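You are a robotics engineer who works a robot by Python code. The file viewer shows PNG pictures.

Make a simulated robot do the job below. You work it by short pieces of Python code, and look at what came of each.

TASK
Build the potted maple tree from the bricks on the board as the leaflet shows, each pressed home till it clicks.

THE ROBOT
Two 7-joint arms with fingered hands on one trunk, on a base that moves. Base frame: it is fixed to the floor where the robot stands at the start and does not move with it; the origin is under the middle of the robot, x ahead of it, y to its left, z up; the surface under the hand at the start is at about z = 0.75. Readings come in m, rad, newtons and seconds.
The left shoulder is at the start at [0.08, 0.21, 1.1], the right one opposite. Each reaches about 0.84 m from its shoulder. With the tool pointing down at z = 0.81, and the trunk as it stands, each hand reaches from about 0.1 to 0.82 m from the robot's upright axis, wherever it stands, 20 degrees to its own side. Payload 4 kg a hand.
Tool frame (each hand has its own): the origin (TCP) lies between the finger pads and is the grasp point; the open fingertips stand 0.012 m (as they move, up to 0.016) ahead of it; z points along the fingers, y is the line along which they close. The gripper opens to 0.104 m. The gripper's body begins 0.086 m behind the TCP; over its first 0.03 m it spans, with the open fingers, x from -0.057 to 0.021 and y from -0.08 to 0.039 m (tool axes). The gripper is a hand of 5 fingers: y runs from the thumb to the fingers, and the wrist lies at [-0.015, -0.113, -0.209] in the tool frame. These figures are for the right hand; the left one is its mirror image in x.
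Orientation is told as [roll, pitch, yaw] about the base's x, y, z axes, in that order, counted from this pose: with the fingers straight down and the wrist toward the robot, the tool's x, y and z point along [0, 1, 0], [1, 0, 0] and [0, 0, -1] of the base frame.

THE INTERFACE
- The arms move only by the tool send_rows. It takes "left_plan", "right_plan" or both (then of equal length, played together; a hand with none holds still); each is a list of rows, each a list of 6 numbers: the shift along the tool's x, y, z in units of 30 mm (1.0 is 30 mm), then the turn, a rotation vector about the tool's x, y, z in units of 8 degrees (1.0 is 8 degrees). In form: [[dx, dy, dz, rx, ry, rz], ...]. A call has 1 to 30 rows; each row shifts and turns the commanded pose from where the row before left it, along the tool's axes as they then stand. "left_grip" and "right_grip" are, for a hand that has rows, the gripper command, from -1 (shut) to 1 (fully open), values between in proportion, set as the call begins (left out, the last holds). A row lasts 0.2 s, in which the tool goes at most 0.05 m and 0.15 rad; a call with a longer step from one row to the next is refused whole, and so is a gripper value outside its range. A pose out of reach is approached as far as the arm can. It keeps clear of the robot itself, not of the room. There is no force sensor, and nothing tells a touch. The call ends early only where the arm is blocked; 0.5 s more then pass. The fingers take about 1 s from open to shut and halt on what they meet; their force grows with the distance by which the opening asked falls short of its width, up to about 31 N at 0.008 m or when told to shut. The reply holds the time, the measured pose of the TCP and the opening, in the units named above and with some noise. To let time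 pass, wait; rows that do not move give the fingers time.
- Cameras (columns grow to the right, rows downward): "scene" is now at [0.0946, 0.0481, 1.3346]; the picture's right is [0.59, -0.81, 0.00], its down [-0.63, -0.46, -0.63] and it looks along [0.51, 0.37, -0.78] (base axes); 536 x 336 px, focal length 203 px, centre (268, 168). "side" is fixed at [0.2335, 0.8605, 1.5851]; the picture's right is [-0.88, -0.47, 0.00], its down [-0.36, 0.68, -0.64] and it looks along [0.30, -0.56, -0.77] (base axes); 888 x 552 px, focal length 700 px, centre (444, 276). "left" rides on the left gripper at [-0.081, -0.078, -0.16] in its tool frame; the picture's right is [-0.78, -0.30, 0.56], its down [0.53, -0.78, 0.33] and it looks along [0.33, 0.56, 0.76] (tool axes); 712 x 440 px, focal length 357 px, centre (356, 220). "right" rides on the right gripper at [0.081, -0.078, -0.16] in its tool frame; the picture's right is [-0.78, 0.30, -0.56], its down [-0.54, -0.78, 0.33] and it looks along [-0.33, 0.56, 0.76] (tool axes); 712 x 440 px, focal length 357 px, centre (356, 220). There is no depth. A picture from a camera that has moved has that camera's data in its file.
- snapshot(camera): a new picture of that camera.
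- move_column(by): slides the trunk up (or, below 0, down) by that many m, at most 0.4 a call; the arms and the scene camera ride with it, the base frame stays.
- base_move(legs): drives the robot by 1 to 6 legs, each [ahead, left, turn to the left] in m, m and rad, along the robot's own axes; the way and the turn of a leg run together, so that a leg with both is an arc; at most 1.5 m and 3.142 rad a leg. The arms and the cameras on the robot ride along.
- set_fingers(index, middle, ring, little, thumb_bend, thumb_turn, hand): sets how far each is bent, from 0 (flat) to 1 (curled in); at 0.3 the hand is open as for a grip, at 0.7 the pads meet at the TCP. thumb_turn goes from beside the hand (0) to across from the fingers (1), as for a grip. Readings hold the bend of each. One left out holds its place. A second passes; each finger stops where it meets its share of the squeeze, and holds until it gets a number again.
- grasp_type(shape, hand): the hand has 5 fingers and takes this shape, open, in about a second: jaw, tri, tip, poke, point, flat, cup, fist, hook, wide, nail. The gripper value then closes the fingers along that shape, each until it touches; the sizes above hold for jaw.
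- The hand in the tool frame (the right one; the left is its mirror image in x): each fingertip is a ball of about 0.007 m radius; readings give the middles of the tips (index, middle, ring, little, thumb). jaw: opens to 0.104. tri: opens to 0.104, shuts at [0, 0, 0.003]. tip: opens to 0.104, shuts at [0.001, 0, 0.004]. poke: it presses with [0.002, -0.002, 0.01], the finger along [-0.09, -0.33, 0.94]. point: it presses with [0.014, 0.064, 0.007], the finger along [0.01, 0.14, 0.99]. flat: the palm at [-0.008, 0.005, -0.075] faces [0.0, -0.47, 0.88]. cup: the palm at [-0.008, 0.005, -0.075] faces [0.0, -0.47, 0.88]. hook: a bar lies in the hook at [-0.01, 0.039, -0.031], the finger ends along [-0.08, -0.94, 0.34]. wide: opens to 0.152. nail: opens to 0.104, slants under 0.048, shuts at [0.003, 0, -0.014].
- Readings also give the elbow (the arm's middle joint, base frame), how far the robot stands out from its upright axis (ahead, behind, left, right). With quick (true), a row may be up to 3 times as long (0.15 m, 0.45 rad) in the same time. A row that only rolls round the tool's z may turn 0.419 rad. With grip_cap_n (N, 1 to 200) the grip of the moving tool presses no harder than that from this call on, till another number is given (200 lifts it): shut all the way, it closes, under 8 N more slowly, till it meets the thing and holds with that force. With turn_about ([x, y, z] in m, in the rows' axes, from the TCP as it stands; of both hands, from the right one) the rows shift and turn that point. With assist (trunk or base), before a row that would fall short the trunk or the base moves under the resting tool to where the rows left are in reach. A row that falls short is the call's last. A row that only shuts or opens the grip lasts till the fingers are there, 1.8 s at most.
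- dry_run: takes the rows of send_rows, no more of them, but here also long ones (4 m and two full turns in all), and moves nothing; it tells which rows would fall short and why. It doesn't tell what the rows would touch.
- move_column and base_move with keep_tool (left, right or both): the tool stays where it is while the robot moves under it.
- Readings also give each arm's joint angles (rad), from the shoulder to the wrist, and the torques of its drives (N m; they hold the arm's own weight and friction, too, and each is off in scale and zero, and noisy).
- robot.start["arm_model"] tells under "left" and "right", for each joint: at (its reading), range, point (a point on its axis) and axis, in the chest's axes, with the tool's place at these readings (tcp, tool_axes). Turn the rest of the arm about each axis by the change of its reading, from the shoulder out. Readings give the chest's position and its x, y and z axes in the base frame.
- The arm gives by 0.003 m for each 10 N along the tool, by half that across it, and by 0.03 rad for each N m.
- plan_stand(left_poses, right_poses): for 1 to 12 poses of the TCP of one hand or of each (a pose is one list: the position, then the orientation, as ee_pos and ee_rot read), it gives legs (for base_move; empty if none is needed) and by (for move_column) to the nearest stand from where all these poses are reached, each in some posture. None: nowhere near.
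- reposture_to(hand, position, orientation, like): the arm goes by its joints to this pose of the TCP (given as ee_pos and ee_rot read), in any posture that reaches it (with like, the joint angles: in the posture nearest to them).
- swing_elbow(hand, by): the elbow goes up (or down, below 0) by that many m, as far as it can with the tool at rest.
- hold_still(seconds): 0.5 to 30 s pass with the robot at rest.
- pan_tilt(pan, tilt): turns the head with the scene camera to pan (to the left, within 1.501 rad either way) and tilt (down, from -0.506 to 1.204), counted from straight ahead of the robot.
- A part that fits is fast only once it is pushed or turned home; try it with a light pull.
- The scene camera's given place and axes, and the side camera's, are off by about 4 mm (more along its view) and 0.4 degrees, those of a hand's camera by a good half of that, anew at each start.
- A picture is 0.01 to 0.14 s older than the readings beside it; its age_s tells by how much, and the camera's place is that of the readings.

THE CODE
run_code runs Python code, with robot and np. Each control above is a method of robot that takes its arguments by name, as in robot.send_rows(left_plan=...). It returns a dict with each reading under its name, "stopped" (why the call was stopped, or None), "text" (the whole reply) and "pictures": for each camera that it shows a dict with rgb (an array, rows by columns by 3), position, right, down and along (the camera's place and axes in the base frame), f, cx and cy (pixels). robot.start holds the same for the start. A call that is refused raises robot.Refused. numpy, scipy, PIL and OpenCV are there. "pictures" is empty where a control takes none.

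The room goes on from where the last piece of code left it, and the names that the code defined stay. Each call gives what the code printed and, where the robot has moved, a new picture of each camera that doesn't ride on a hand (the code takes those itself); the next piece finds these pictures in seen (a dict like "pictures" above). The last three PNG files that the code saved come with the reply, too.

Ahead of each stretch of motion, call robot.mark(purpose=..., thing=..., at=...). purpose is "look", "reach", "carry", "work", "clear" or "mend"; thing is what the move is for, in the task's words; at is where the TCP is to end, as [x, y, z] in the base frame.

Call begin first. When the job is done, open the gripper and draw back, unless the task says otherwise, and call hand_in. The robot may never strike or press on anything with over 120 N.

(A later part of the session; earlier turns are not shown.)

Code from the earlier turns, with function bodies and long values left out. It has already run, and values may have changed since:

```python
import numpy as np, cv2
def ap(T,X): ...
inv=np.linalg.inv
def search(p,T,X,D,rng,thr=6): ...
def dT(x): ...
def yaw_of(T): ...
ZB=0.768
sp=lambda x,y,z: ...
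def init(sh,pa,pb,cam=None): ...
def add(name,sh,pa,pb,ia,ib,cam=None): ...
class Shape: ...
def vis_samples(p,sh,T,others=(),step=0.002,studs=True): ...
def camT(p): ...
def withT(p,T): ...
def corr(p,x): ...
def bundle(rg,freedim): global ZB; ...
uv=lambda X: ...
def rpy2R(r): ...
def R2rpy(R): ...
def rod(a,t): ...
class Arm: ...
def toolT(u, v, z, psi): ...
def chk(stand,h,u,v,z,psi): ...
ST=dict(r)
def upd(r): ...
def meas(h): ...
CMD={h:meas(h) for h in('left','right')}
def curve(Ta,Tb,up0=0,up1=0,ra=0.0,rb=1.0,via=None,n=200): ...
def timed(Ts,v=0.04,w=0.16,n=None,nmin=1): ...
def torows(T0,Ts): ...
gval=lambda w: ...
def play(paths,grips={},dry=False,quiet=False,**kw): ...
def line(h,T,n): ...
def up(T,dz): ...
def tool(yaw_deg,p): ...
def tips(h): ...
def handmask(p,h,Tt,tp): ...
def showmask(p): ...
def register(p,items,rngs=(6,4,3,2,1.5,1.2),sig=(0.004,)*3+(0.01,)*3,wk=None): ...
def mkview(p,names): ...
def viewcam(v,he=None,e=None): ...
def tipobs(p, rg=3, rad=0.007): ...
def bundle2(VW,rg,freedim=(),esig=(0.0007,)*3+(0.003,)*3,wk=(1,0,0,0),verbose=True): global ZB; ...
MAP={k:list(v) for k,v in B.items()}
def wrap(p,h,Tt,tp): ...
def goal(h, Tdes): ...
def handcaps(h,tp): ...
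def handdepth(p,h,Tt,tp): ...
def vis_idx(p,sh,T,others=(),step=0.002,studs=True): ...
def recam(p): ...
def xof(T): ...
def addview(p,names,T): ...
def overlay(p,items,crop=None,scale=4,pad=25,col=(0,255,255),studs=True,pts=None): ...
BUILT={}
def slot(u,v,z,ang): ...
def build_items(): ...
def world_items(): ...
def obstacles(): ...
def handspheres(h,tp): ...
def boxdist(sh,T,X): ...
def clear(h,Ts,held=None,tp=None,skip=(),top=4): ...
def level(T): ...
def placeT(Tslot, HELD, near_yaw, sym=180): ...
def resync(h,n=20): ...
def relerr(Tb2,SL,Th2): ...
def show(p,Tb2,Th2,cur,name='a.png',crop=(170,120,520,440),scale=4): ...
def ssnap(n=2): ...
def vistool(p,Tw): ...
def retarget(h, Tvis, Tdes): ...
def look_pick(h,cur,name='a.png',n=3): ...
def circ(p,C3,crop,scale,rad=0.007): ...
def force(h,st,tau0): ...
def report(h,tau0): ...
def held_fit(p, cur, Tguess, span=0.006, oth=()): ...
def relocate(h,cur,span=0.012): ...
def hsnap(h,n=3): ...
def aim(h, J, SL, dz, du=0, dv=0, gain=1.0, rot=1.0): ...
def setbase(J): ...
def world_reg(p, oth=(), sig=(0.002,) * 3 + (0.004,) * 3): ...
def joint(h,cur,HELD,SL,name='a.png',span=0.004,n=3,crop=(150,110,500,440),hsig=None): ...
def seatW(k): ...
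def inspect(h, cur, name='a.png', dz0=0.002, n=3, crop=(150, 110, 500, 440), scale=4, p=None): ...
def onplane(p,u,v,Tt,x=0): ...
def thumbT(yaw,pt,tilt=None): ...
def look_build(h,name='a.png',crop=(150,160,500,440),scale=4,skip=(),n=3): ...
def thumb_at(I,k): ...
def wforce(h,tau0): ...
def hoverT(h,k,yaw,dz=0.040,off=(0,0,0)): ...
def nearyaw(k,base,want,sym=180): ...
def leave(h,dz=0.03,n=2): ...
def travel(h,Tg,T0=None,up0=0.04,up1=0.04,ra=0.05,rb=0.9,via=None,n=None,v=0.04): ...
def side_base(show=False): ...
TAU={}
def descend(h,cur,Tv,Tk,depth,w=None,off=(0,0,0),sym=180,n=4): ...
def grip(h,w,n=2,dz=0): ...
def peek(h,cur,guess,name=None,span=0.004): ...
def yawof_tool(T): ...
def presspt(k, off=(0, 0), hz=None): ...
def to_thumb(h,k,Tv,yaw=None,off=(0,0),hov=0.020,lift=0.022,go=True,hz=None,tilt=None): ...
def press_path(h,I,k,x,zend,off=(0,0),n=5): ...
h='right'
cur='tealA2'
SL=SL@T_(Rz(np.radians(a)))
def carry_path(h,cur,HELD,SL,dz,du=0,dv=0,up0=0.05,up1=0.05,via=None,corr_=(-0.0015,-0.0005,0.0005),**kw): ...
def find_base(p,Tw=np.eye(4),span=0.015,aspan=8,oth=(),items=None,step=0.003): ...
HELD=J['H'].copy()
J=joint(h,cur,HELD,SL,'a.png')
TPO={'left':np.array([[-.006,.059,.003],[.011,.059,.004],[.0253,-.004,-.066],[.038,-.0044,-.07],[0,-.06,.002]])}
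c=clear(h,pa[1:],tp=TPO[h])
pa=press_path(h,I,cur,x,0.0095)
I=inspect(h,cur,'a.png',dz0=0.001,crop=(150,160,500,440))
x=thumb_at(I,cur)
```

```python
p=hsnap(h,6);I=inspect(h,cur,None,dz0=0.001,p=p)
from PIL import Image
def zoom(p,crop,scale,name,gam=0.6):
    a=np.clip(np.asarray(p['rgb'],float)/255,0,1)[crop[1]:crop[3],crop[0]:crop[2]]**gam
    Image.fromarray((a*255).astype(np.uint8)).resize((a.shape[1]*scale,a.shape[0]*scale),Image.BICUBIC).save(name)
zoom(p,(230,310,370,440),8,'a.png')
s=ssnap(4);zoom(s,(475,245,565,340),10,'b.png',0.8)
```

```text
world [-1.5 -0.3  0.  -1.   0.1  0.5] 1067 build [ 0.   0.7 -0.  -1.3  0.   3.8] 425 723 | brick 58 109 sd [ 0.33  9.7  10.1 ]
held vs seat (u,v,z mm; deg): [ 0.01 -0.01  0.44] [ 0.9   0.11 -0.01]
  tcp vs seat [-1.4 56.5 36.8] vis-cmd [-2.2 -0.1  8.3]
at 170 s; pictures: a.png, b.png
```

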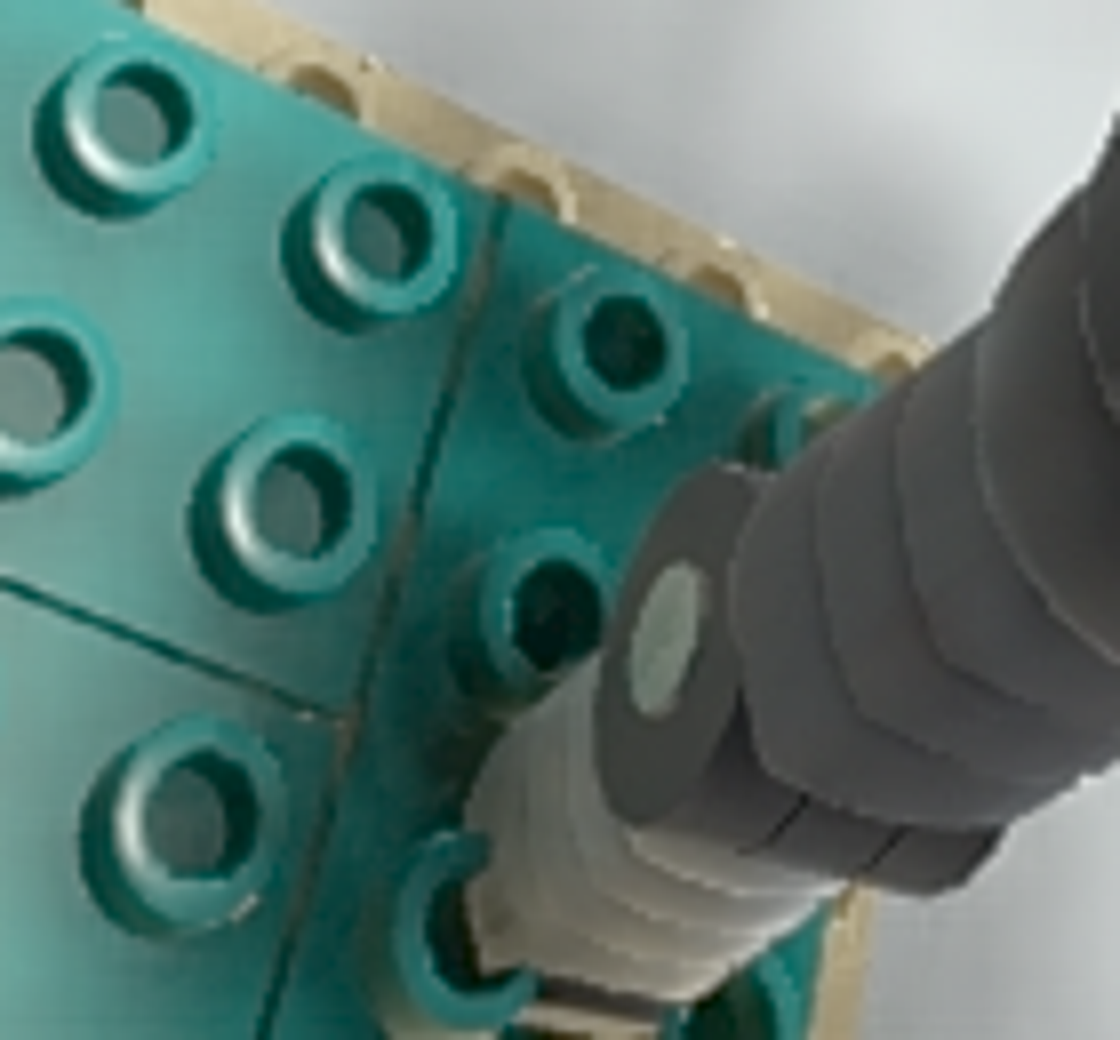

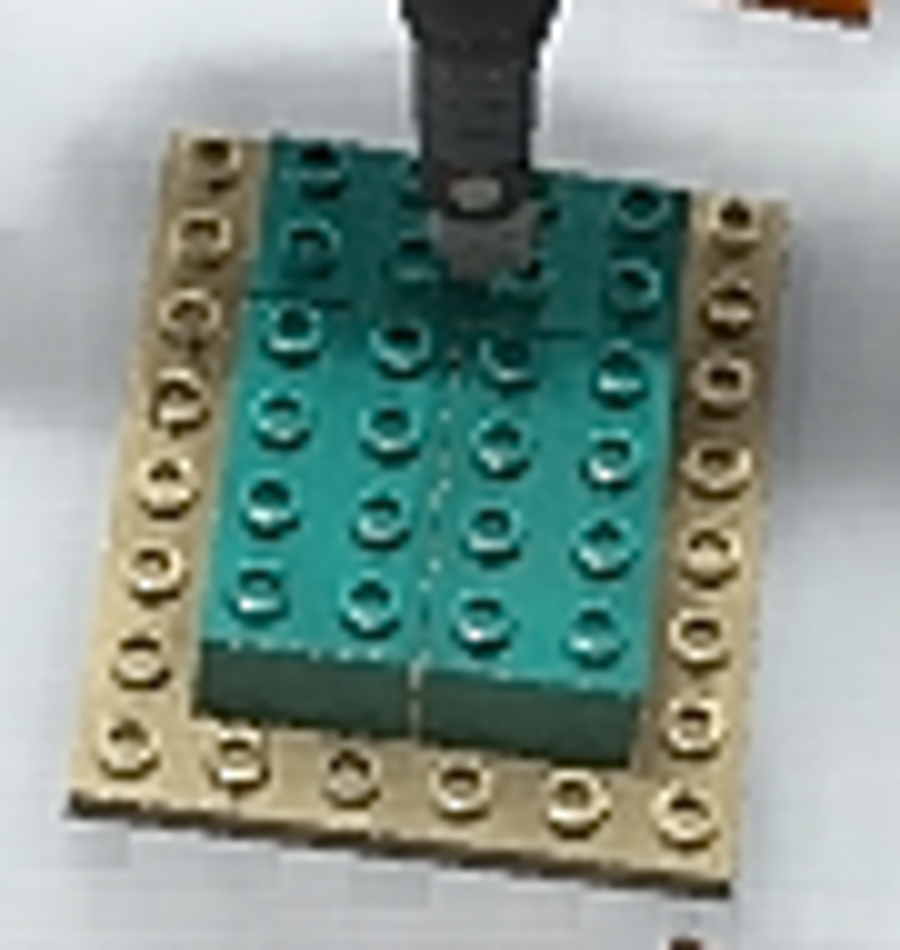

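```python
setbase(I)
def PW(u,v,z): 
    q=ap(MAP['base'][1],[u,v,0]);return np.array([q[0],q[1],ZB+z])
T1=up(CMD['right'],0.042)
G=tool(30,PW(0.27,0.07,0.09))
pr=[up(CMD['right'],z) for z in (0.010,0.020,0.031,0.042)]+travel('right',G,T0=T1,up0=0.02,up1=0.0)
print(len(pr),clear('right',pr[2:]))
robot.mark(purpose='clear',thing='right hand off the pot',at=[float(a) for a in G[:3,3]])
r=play({'right':pr})
h='left';cur='greenN'
robot.mark(purpose='reach',thing='green 2x4 plate',at=[float(MAP[cur][1][0,3]),float(MAP[cur][1][1,3]),float(ZB+0.002)])
r=robot.grasp_type(shape='nail',hand='left');upd(r);print(np.round(tips(h)*1000,1),ST['left_gripper_width'])
side_base()
p,Tv,Tk,_=look_pick(h,cur,'a.png')
```

```text
13 [(10.2, 'tealA2', 0.0), (16.3, 'tealB2', 0.0), (16.5, 'tealC', 0.0), (29.2, 'base', 0.0)]
right 13 rows t 173.0 pos [0.5879 0.0094 0.8547] meas-cmd mm [-1.6 -2.   2. ] mrad [ 3. -4. -2.] w 0.0996 elbow [0.2842, 0.0349, 0.8714]
[[ -0.1  56.4   3. ]
 [  9.   -2.8 -44.4]
 [ 24.9  -8.1 -55. ]
 [ 35.7  -8.1 -62.2]
 [ -0.5 -59.4   1.5]] 0.0978
  side: base moved [-1.1 -0.1  0.  -0.  -0.  -7.8] 609 652
world [-0.04  0.31 -0.43 -0.06  0.25  0.22] 1085 1543 0.25
brick [-0.    0.02  0.03 -0.01  0.3   2.29] 197 298 0.21 sd [0.12 0.12 0.19 1.98 1.96 4.21]
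vis-cmd [-1.4 -0.2 -1.5] [-2.5  1.4 -4.7] brick in tool [-0.1 -1.3 42.4]
at 178 s; pictures: scene, side, a.png
```

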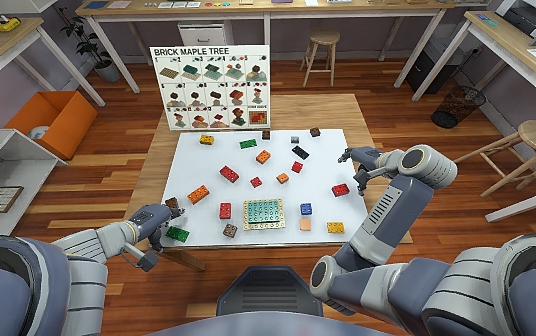

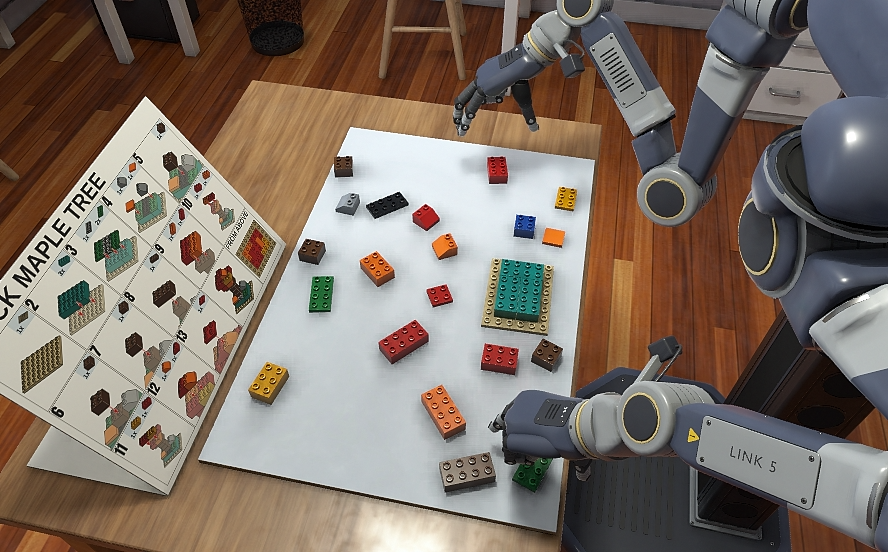

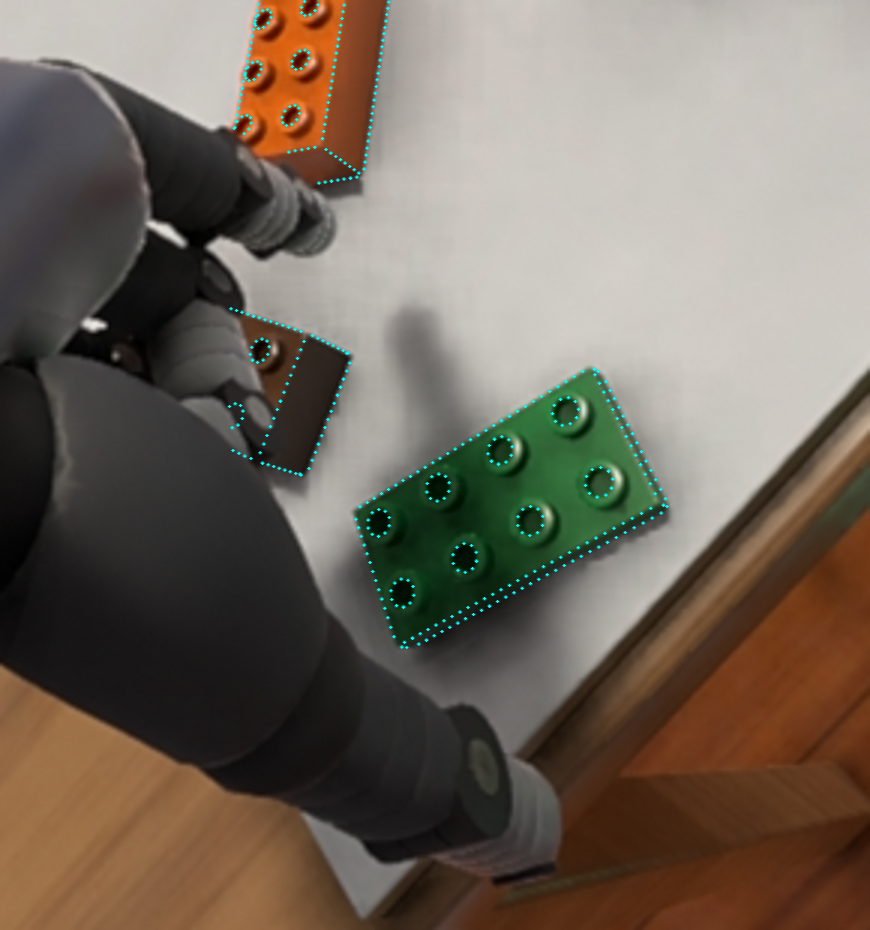

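```python
MAP[cur][1]=level(Tk);y=nearyaw(cur,90,0)
des=tool(y,np.r_[Tk[:2,3],ZB+0.018]);G=retarget(h,Tv,des)
pa=[up(G,0.022),up(G,0.016),up(G,0.008),G]
r=play({h:pa},{h:gval(0.043)});TAU[h]=ST[h+'_joint torques'];report(h,TAU[h])
print(np.round(np.mean([tips(h)],0)*1000,1))
p,Tv,Tk,_=look_pick(h,cur,None);zoom(p,(270,180,470,380),6,'a.png')
s=ssnap(3);zoom(s,(480,400,620,520),8,'b.png',0.7)
```

```text
left 4 rows t 181.3 pos [0.3093 0.4792 0.7817] meas-cmd mm [-0.1  0.3 -0.5] mrad [ 2. -2. -1.] w 0.0394 elbow [-0.0271, 0.6113, 1.1572]
 w 0.0394 tips [[-0.6, 25.5, -13.0], [9.1, -3.5, -48.9], [-1.1, -26.7, -13.4]] F tool [0. 0. 0.]
[[ -0.6  25.5 -13. ]
 [  9.1  -3.5 -48.9]
 [ 25.4  -7.4 -56.1]
 [ 36.3  -8.  -62.9]
 [ -1.1 -26.7 -13.4]]
world [ 0.63 -0.44 -0.38 -0.06  0.05 -0.65] 800 1180 0.27
brick [ 0.06  0.04  0.01  0.01  0.2  -0.77] 169 258 0.24 sd [0.12 0.13 0.19 1.98 1.95 4.56]
vis-cmd [-0.8  0.3 -1.3] [ 3.1 -1.7 -1.5] brick in tool [-0.7 -0.6 18.2]
at 181 s; pictures: scene, side, a.png, b.png
```

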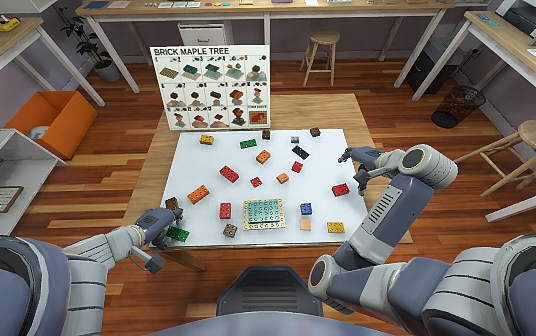

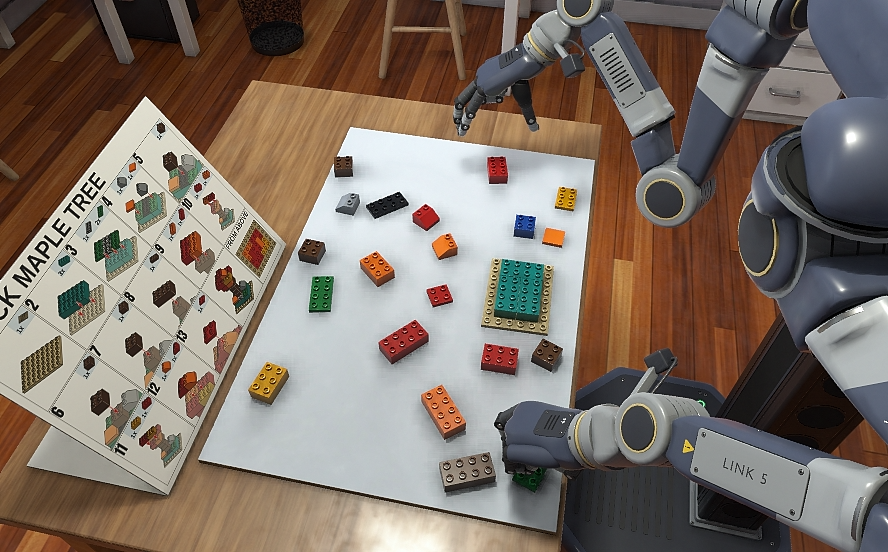

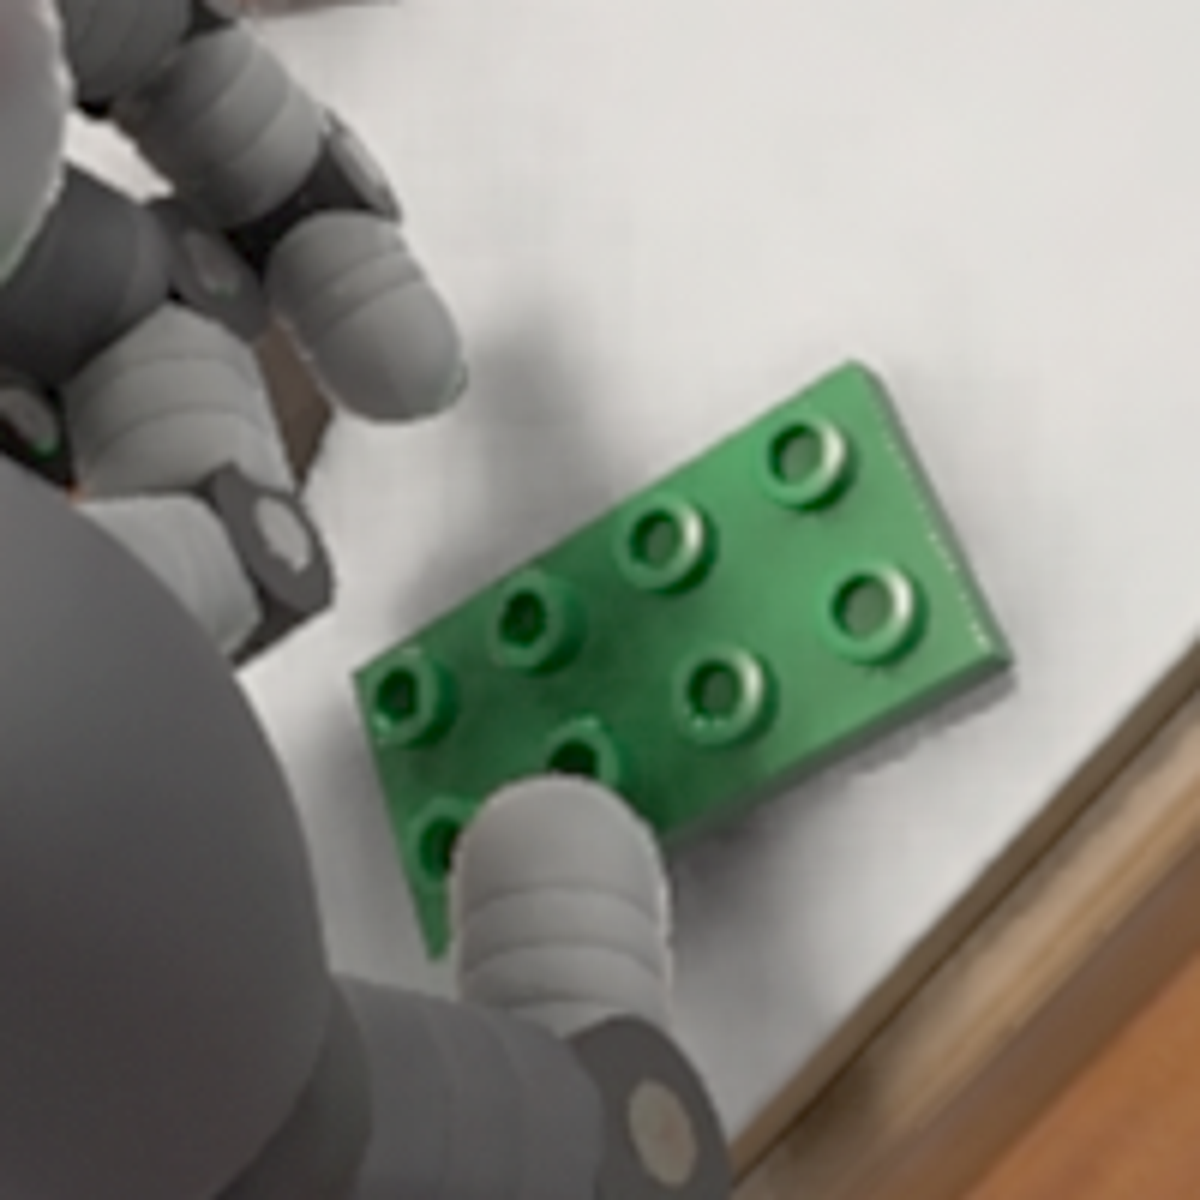

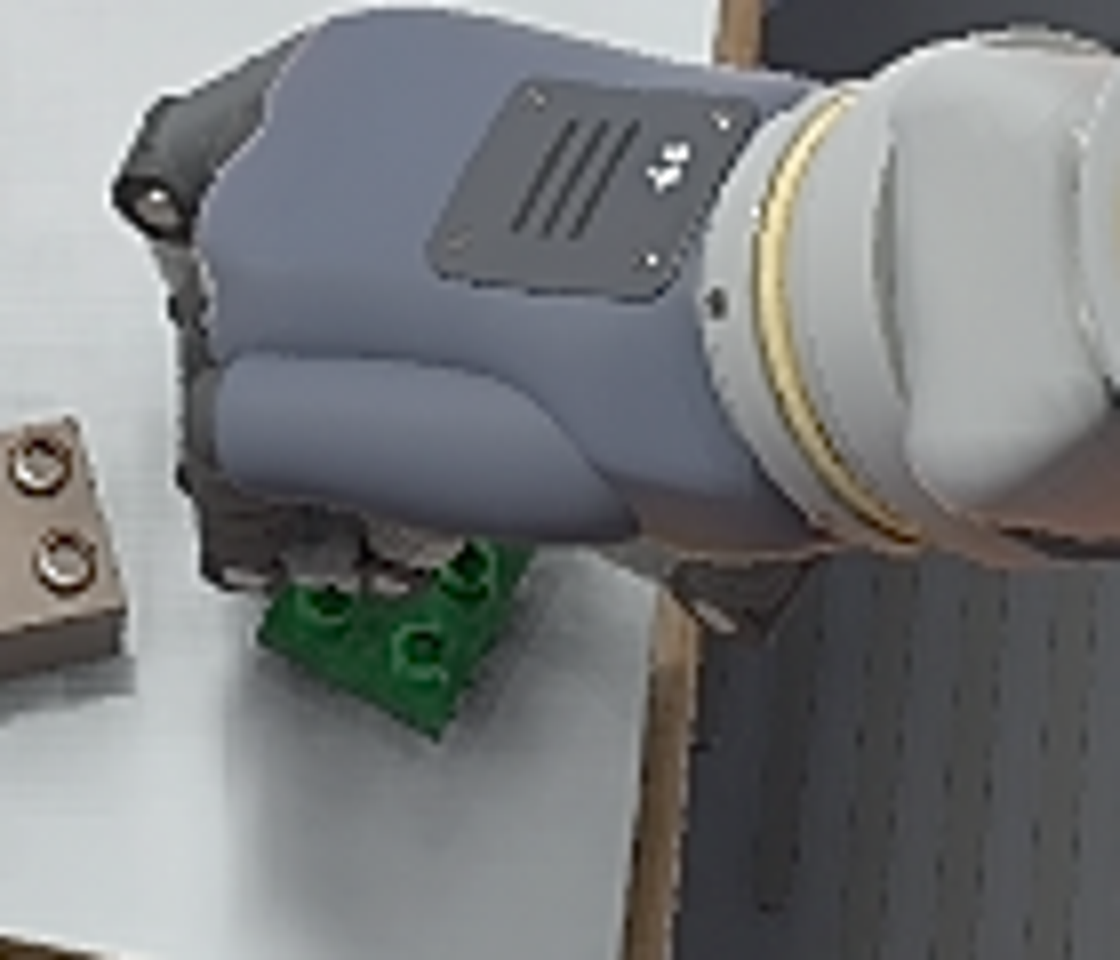

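```python
MAP[cur][1]=level(Tk);y=nearyaw(cur,90,0)
des=tool(y,np.r_[Tk[:2,3],ZB-0.0055]);des[:3,3]-=des[:3,:3]@np.array([-0.0008,-0.0006,0]);G=retarget(h,Tv,des)
pa=[up(G,0.015),up(G,0.008),up(G,0.003),G]
print(clear(h,pa,skip=(cur,)))
r=play({h:pa});report(h,TAU[h])
HELD=inv(des)@MAP[cur][1]
p,Tv,Hn=peek(h,cur,HELD,None);zoom(p,(270,180,470,380),6,'a.png')
```

```text
[(7.5, 'brown24', 3.0), (43.1, 'or24', 3.0), (99.6, 'red23N', 3.0), (122.8, 'brownN', 3.0)]
left 4 rows t 182.7 pos [0.3112 0.4785 0.759 ] meas-cmd mm [ 1.7 -0.6  0.5] mrad [-3.  1.  3.] w 0.0425 elbow [-0.0235, 0.6142, 1.136]
 w 0.0425 tips [[-0.9, 28.4, -13.8], [9.9, -3.7, -47.3], [-0.9, -28.6, -15.3]] F tool [-0.   1.   1.7]
 in tool [-0.9 -1.4 -2.7] over board -1.3 tilt [-0.   0.7] 149 252 tcp over board -4.0
at 183 s; pictures: scene, side, a.png
```

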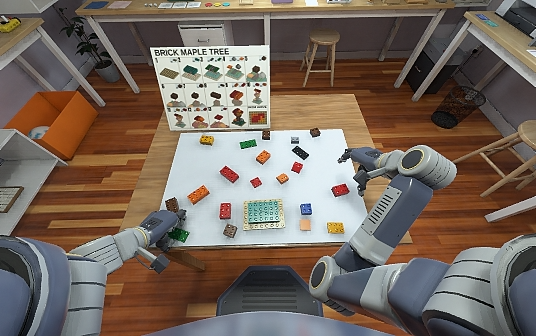

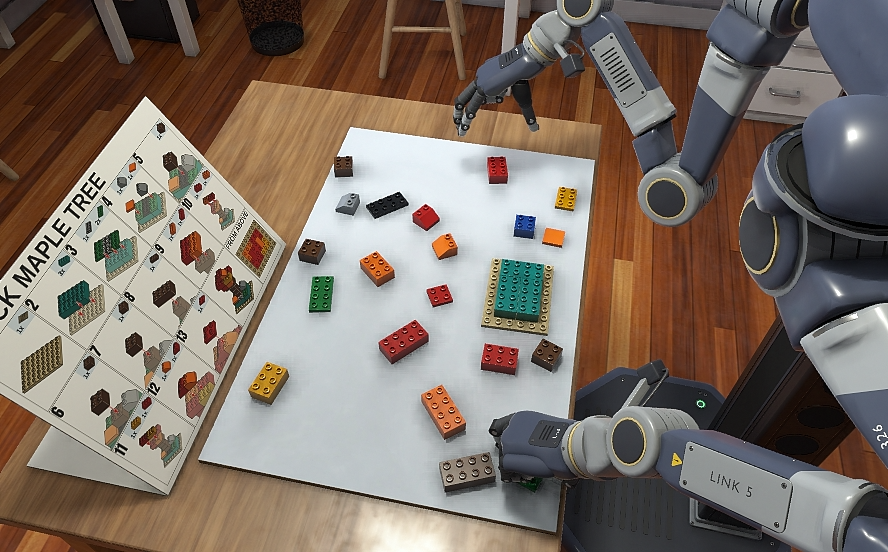

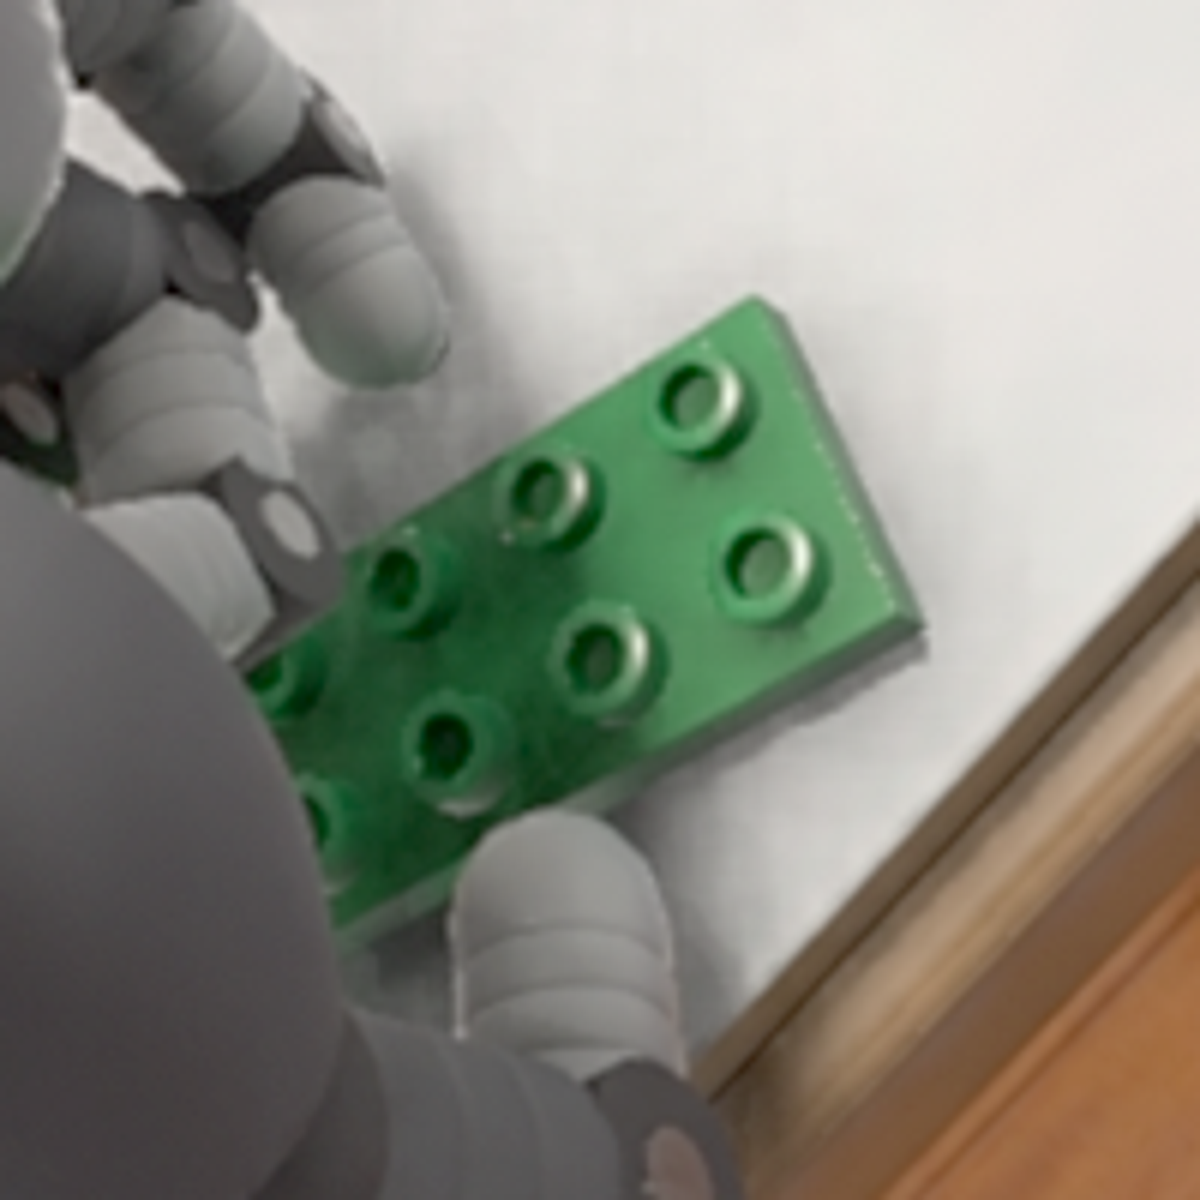

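```python
TAU[h]=ST[h+'_joint torques']
r=play({h:leave(h,-0.003,1)});report(h,TAU[h])
p,Tv,Hn=peek(h,cur,HELD,None);zoom(p,(270,180,470,380),6,'a.png');print(np.round(p['tips'][[0,4]]*1000,1))
```

```text
left 1 rows t 183.0 pos [0.3112 0.4786 0.7592] meas-cmd mm [ 1.7 -0.5  3.7] mrad [-3.  2.  3.] w 0.0425 elbow [-0.0217, 0.6167, 1.141]
 w 0.0425 tips [[-0.9, 28.4, -13.8], [9.9, -3.7, -47.3], [-0.9, -28.6, -15.3]] F tool [-0.1  0.1  1.2]
 in tool [-1.1 -1.7 -2.8] over board -1.1 tilt [-0.1  0.6] 153 251 tcp over board -3.9
[[ -0.9  28.4 -13.8]
 [ -0.9 -28.6 -15.3]]
at 183 s; pictures: scene, side, a.png
```

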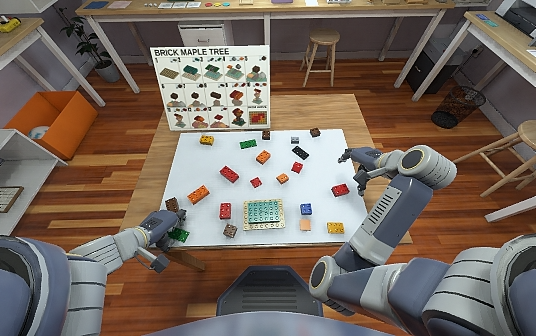

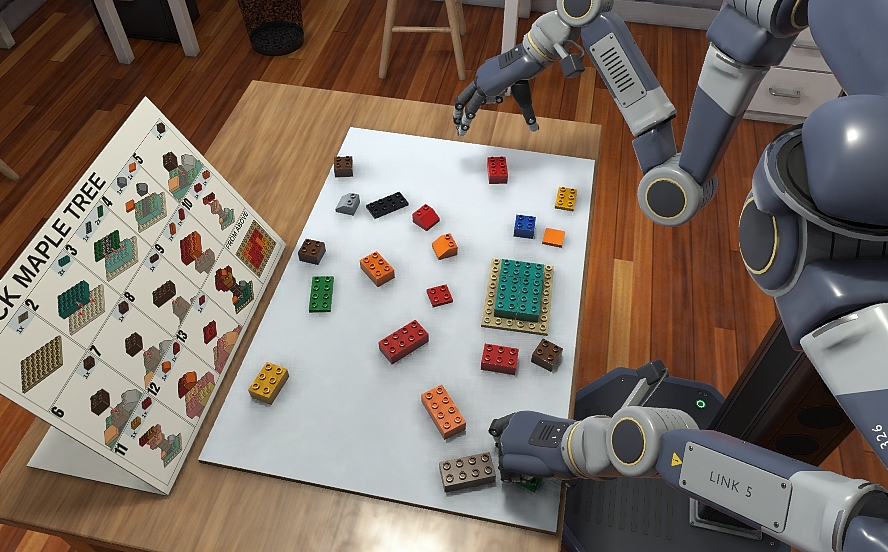

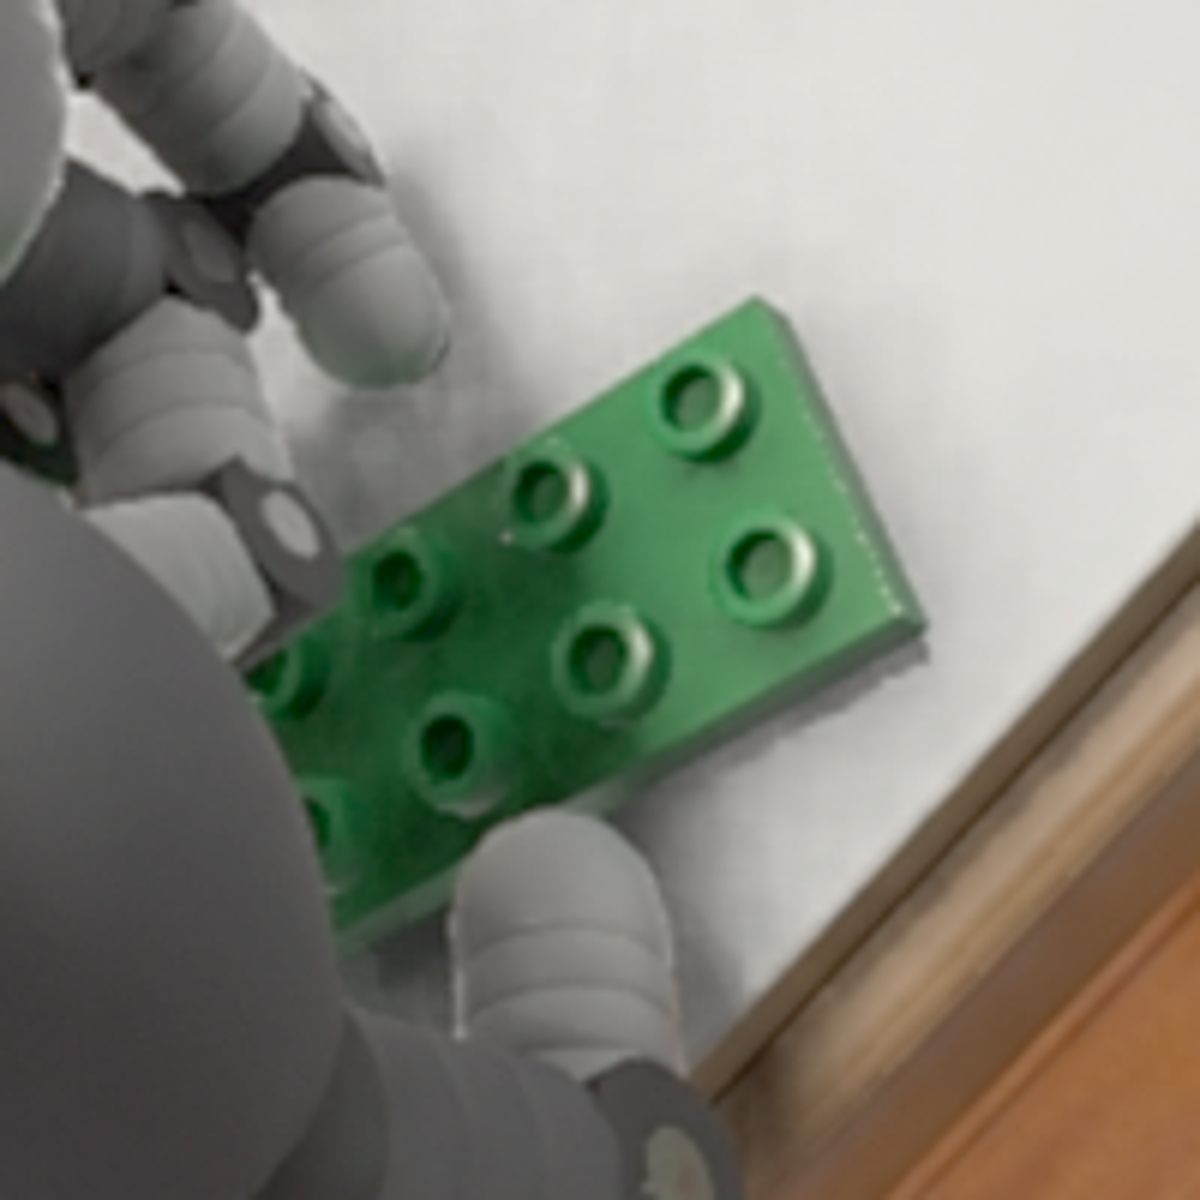

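```python
r=robot.snapshot(camera=h);print(r.keys());print(r['text'][:1500])
p,Tv,Hn=peek(h,cur,HELD,None);print(np.round(p['tips'][[0,4]]*1000,1),p['tool'][:3,3],CMD[h][:3,3])
```

```text
dict_keys(['stopped', 'text', 'taken', 'pictures'])
taken
 in tool [-1.1 -1.7 -2.8] over board -1.1 tilt [-0.1  0.6] 155 251 tcp over board -3.9
[[ -0.9  28.4 -13.8]
 [ -0.9 -28.6 -15.3]] [0.3112 0.4797 0.7589] [0.3095 0.4791 0.7555]
at 183 s; pictures: none, as the robot has not moved
```

```python
print(ST['text'][:2500]);print([ (np.round(j['range'],2)) for j in robot.start['arm_model']['left']['joints']] if 'joints' in robot.start['arm_model']['left'] else robot.start['arm_model']['left'].keys())
```

```text
clock: 183.0
left_ee_pos: [0.3112, 0.4786, 0.7592]
left_ee_rot: [-0.006, 0.003, -0.044]
left_gripper_width: 0.0425
left_shape: nail
left_bend: [0.63, 0.93, 0.95, 0.96, 0.41, 1.0]
left_fingertips: [[-0.0009, 0.0284, -0.0138], [0.0099, -0.0037, -0.0473], [0.0254, -0.0074, -0.0561], [0.0357, -0.0075, -0.0618], [-0.0009, -0.0286, -0.0153]]
left_joint angles: [1.861, 1.442, -2.569, 2.185, 0.105, -0.38, 0.918]
left_joint torques: [0.56, 8.47, 2.43, 4.53, -0.27, 0.57, 0.01]
left_elbow: [-0.0217, 0.6167, 1.141]
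left hand out of reach, approached as far as the arm can: row 1 (row 1: joint 1, 3 at its end (1 is at the shoulder); short by 0.005 m and 0.0 rad)
right_ee_pos: [0.588, 0.0097, 0.8547]
right_ee_rot: [-0.001, -0.005, 0.522]
right_gripper_width: 0.0995
right_shape: tri
right_bend: [0.31, 0.3, 0.95, 0.96, 0.22, 0.97]
right_fingertips: [[0.0094, 0.0581, 0.0022], [-0.0085, 0.059, 0.0043], [-0.0249, -0.007, -0.0563], [-0.0364, -0.0082, -0.061], [-0.0004, -0.0606, 0.0019]]
right_joint angles: [-0.703, 0.29, 1.183, 2.108, 0.182, -1.74, -0.717]
right_joint torques: [-1.11, 4.07, -0.46, 6.27, 0.54, 0.42, -0.01]
right_elbow: [0.282, 0.0355, 0.8712]
left joints allow a turn about the tool's z of: [0.175, 0.0]
trunk travel left (down, up): [-0.535, 0.305]
robot x, y, heading: [0.1211, 0.1416, 0.26]
stands out: [0.493, 0.27, 0.568, 0.345]
chest position: [0.1224, 0.1443, 1.1619]
chest axes: [[0.9659, 0.2588, -0.0012], [-0.2588, 0.9659, -0.0008], [0.001, 0.0011, 1.0]]
head pan, tilt: [-0.002, 1.0]
dict_keys(['at', 'range', 'point', 'axis', 'slides', 'tcp', 'tool_axes'])
at 183 s; pictures: none, as the robot has not moved
```

```python
Tc,x,sd=resync(h);print(x,sd,Tc[:3,3])
print(np.round(robot.start['arm_model']['left']['range'],2))
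for dz in (0.003,0.006,-0.01):
    d=robot.dry_run(left_plan=[[0,0,dz/0.03,0,0,0]]);print(dz,d['text'][:400])
```

```text
[ 0.7354  1.8469 -3.4596 -1.1795  1.646   3.152 ] 0.46396372675749686 [0.3114 0.4798 0.7589]
[[-1.87  1.87]
 [-1.15  2.16]
 [-2.57  2.57]
 [ 0.03  2.57]
 [-2.86  2.86]
 [-2.01  2.01]
 [-3.    3.  ]]
0.003 every row is in reach
left fingertips at the last pose, as now bent (base frame): [[0.34, 0.478, 0.77], [0.308, 0.489, 0.803], [0.306, 0.505, 0.812], [0.305, 0.516, 0.818], [0.282, 0.48, 0.771]]
0.006 every row is in reach
left fingertips at the last pose, as now bent (base frame): [[0.34, 0.478, 0.767], [0.308, 0.489, 0.8], [0.306, 0.505, 0.809], [0.305, 0.516, 0.815], [0.282, 0.48, 0.768]]
-0.01 every row is in reach
left fingertips at the last pose, as now bent (base frame): [[0.34, 0.478, 0.783], [0.308, 0.489, 0.816], [0.306, 0.505, 0.825], [0.305, 0.517, 0.831], [0.282, 0.48, 0.784]]
at 183 s; pictures: scene, side
```

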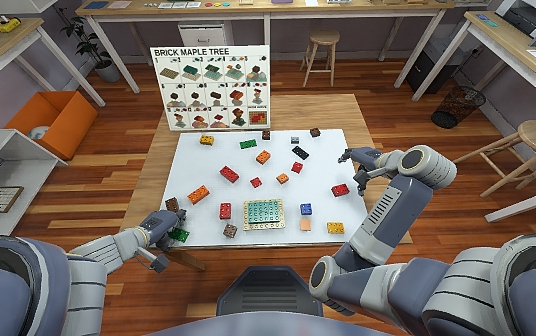

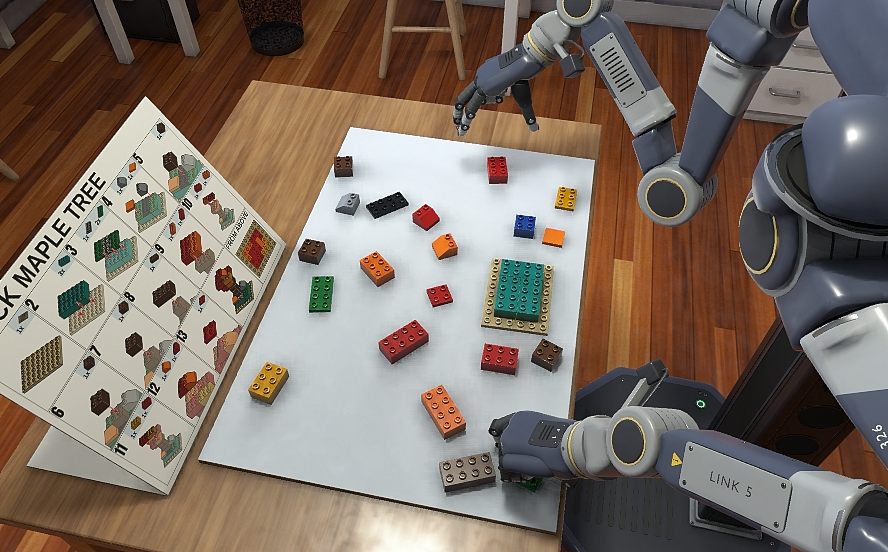

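```python
CMD[h]=Tc
if '_play' not in globals(): _play=play
def play(paths,grips={},dry=False,quiet=False,**kw):
    r=_play(paths,grips,dry=dry,quiet=quiet,**kw)
    if not dry:
        bad=[l for l in ST['text'].split('\n') if 'out of reach' in l or 'blocked' in l or 'short' in l]
        if bad or ST['stopped']:
            print('!!!',bad,ST['stopped'])
            for hh in paths: CMD[hh]=resync(hh)[0]
    return r
def column(by,**kw):
    r=robot.move_column(by=by,**kw);upd(r)
    for hh in ('left','right'):
        if kw.get('keep_tool') not in (hh,'both'): CMD[hh]=up(CMD[hh],by)
    print('chest',ST['chest position'],r['stopped'],[np.round((meas(hh)[:3,3]-CMD[hh][:3,3])*1000,1) for hh in ('left','right')])
TAU[h]=ST[h+'_joint torques']
column(-0.003);report(h,TAU[h])
p,Tv,Hn=peek(h,cur,HELD,None);zoom(p,(270,180,470,380),6,'a.png')
```

```text
chest [0.1222, 0.1443, 1.1562] None [array([ 0.3, -0.1,  0.9]), array([-2.4, -3.4,  1.2])]
 w 0.0425 tips [[-0.9, 28.4, -13.8], [9.9, -3.7, -47.3], [-0.9, -28.6, -15.3]] F tool [ 0.3 -2.7 -4.3]
 in tool [-1.6 -2.4 -5.9] over board -0.6 tilt [-0.3  0.3] 152 247 tcp over board -6.5
at 184 s; pictures: scene, side, a.png
```

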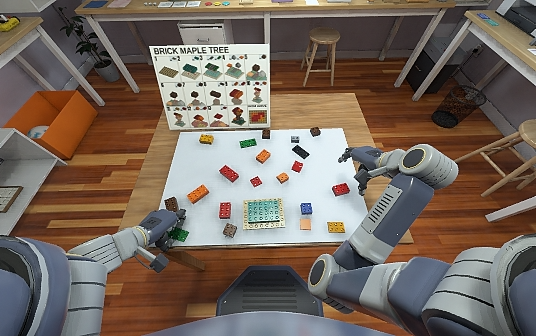

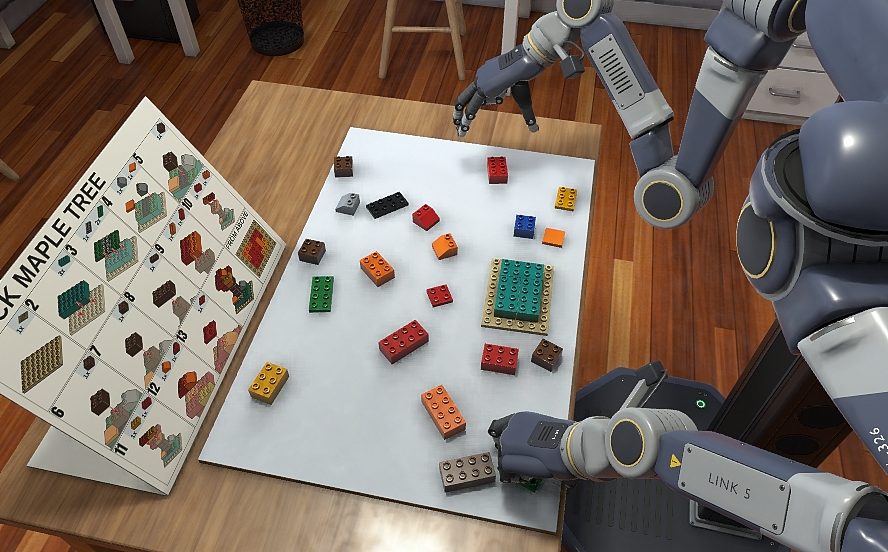

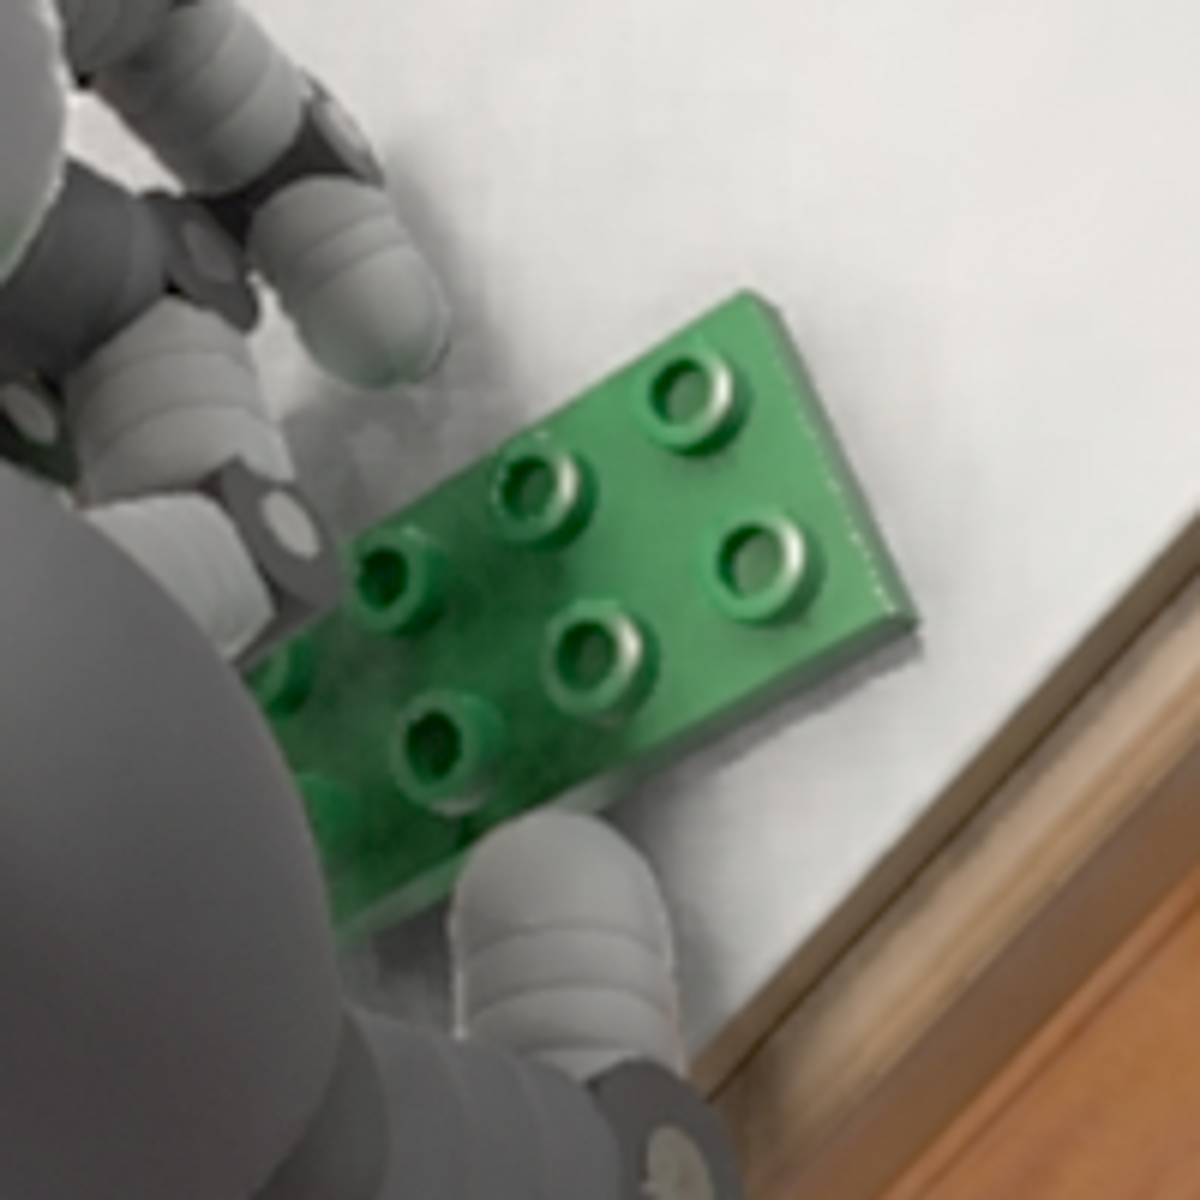

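```python
r=play({h:[CMD[h]]},{h:-1.0},grip_cap_n=5);report(h,TAU[h]);print(ST[h+'_bend'])
p,Tv,Hn=peek(h,cur,Hn,None);zoom(p,(270,180,470,380),6,'a.png');print(np.round(Hn,4))
```

```text
left 1 rows t 185.4 pos [0.3117 0.4797 0.7571] meas-cmd mm [ 0.3 -0.1  1.2] mrad [-5.  5.  6.] w 0.0189 elbow [-0.0218, 0.6161, 1.1349]
 w 0.0189 tips [[-3.6, 8.6, -14.8], [7.5, -4.2, -49.0], [-1.4, -23.0, -15.2]] F tool [ 1.1 -1.1 -3.9]
[0.75, 0.94, 0.97, 0.98, 0.5, 1.0]
 in tool [-1.9 -2.7 -2.1] over board -4.1 tilt [-1.   0.2] 53 214 tcp over board -6.2
[[-0.9993 -0.0282 -0.0244 -0.0019]
 [-0.028   0.9996 -0.0081 -0.0027]
 [ 0.0246 -0.0074 -0.9997 -0.0021]
 [ 0.      0.      0.      1.    ]]
at 185 s; pictures: scene, side, a.png
```

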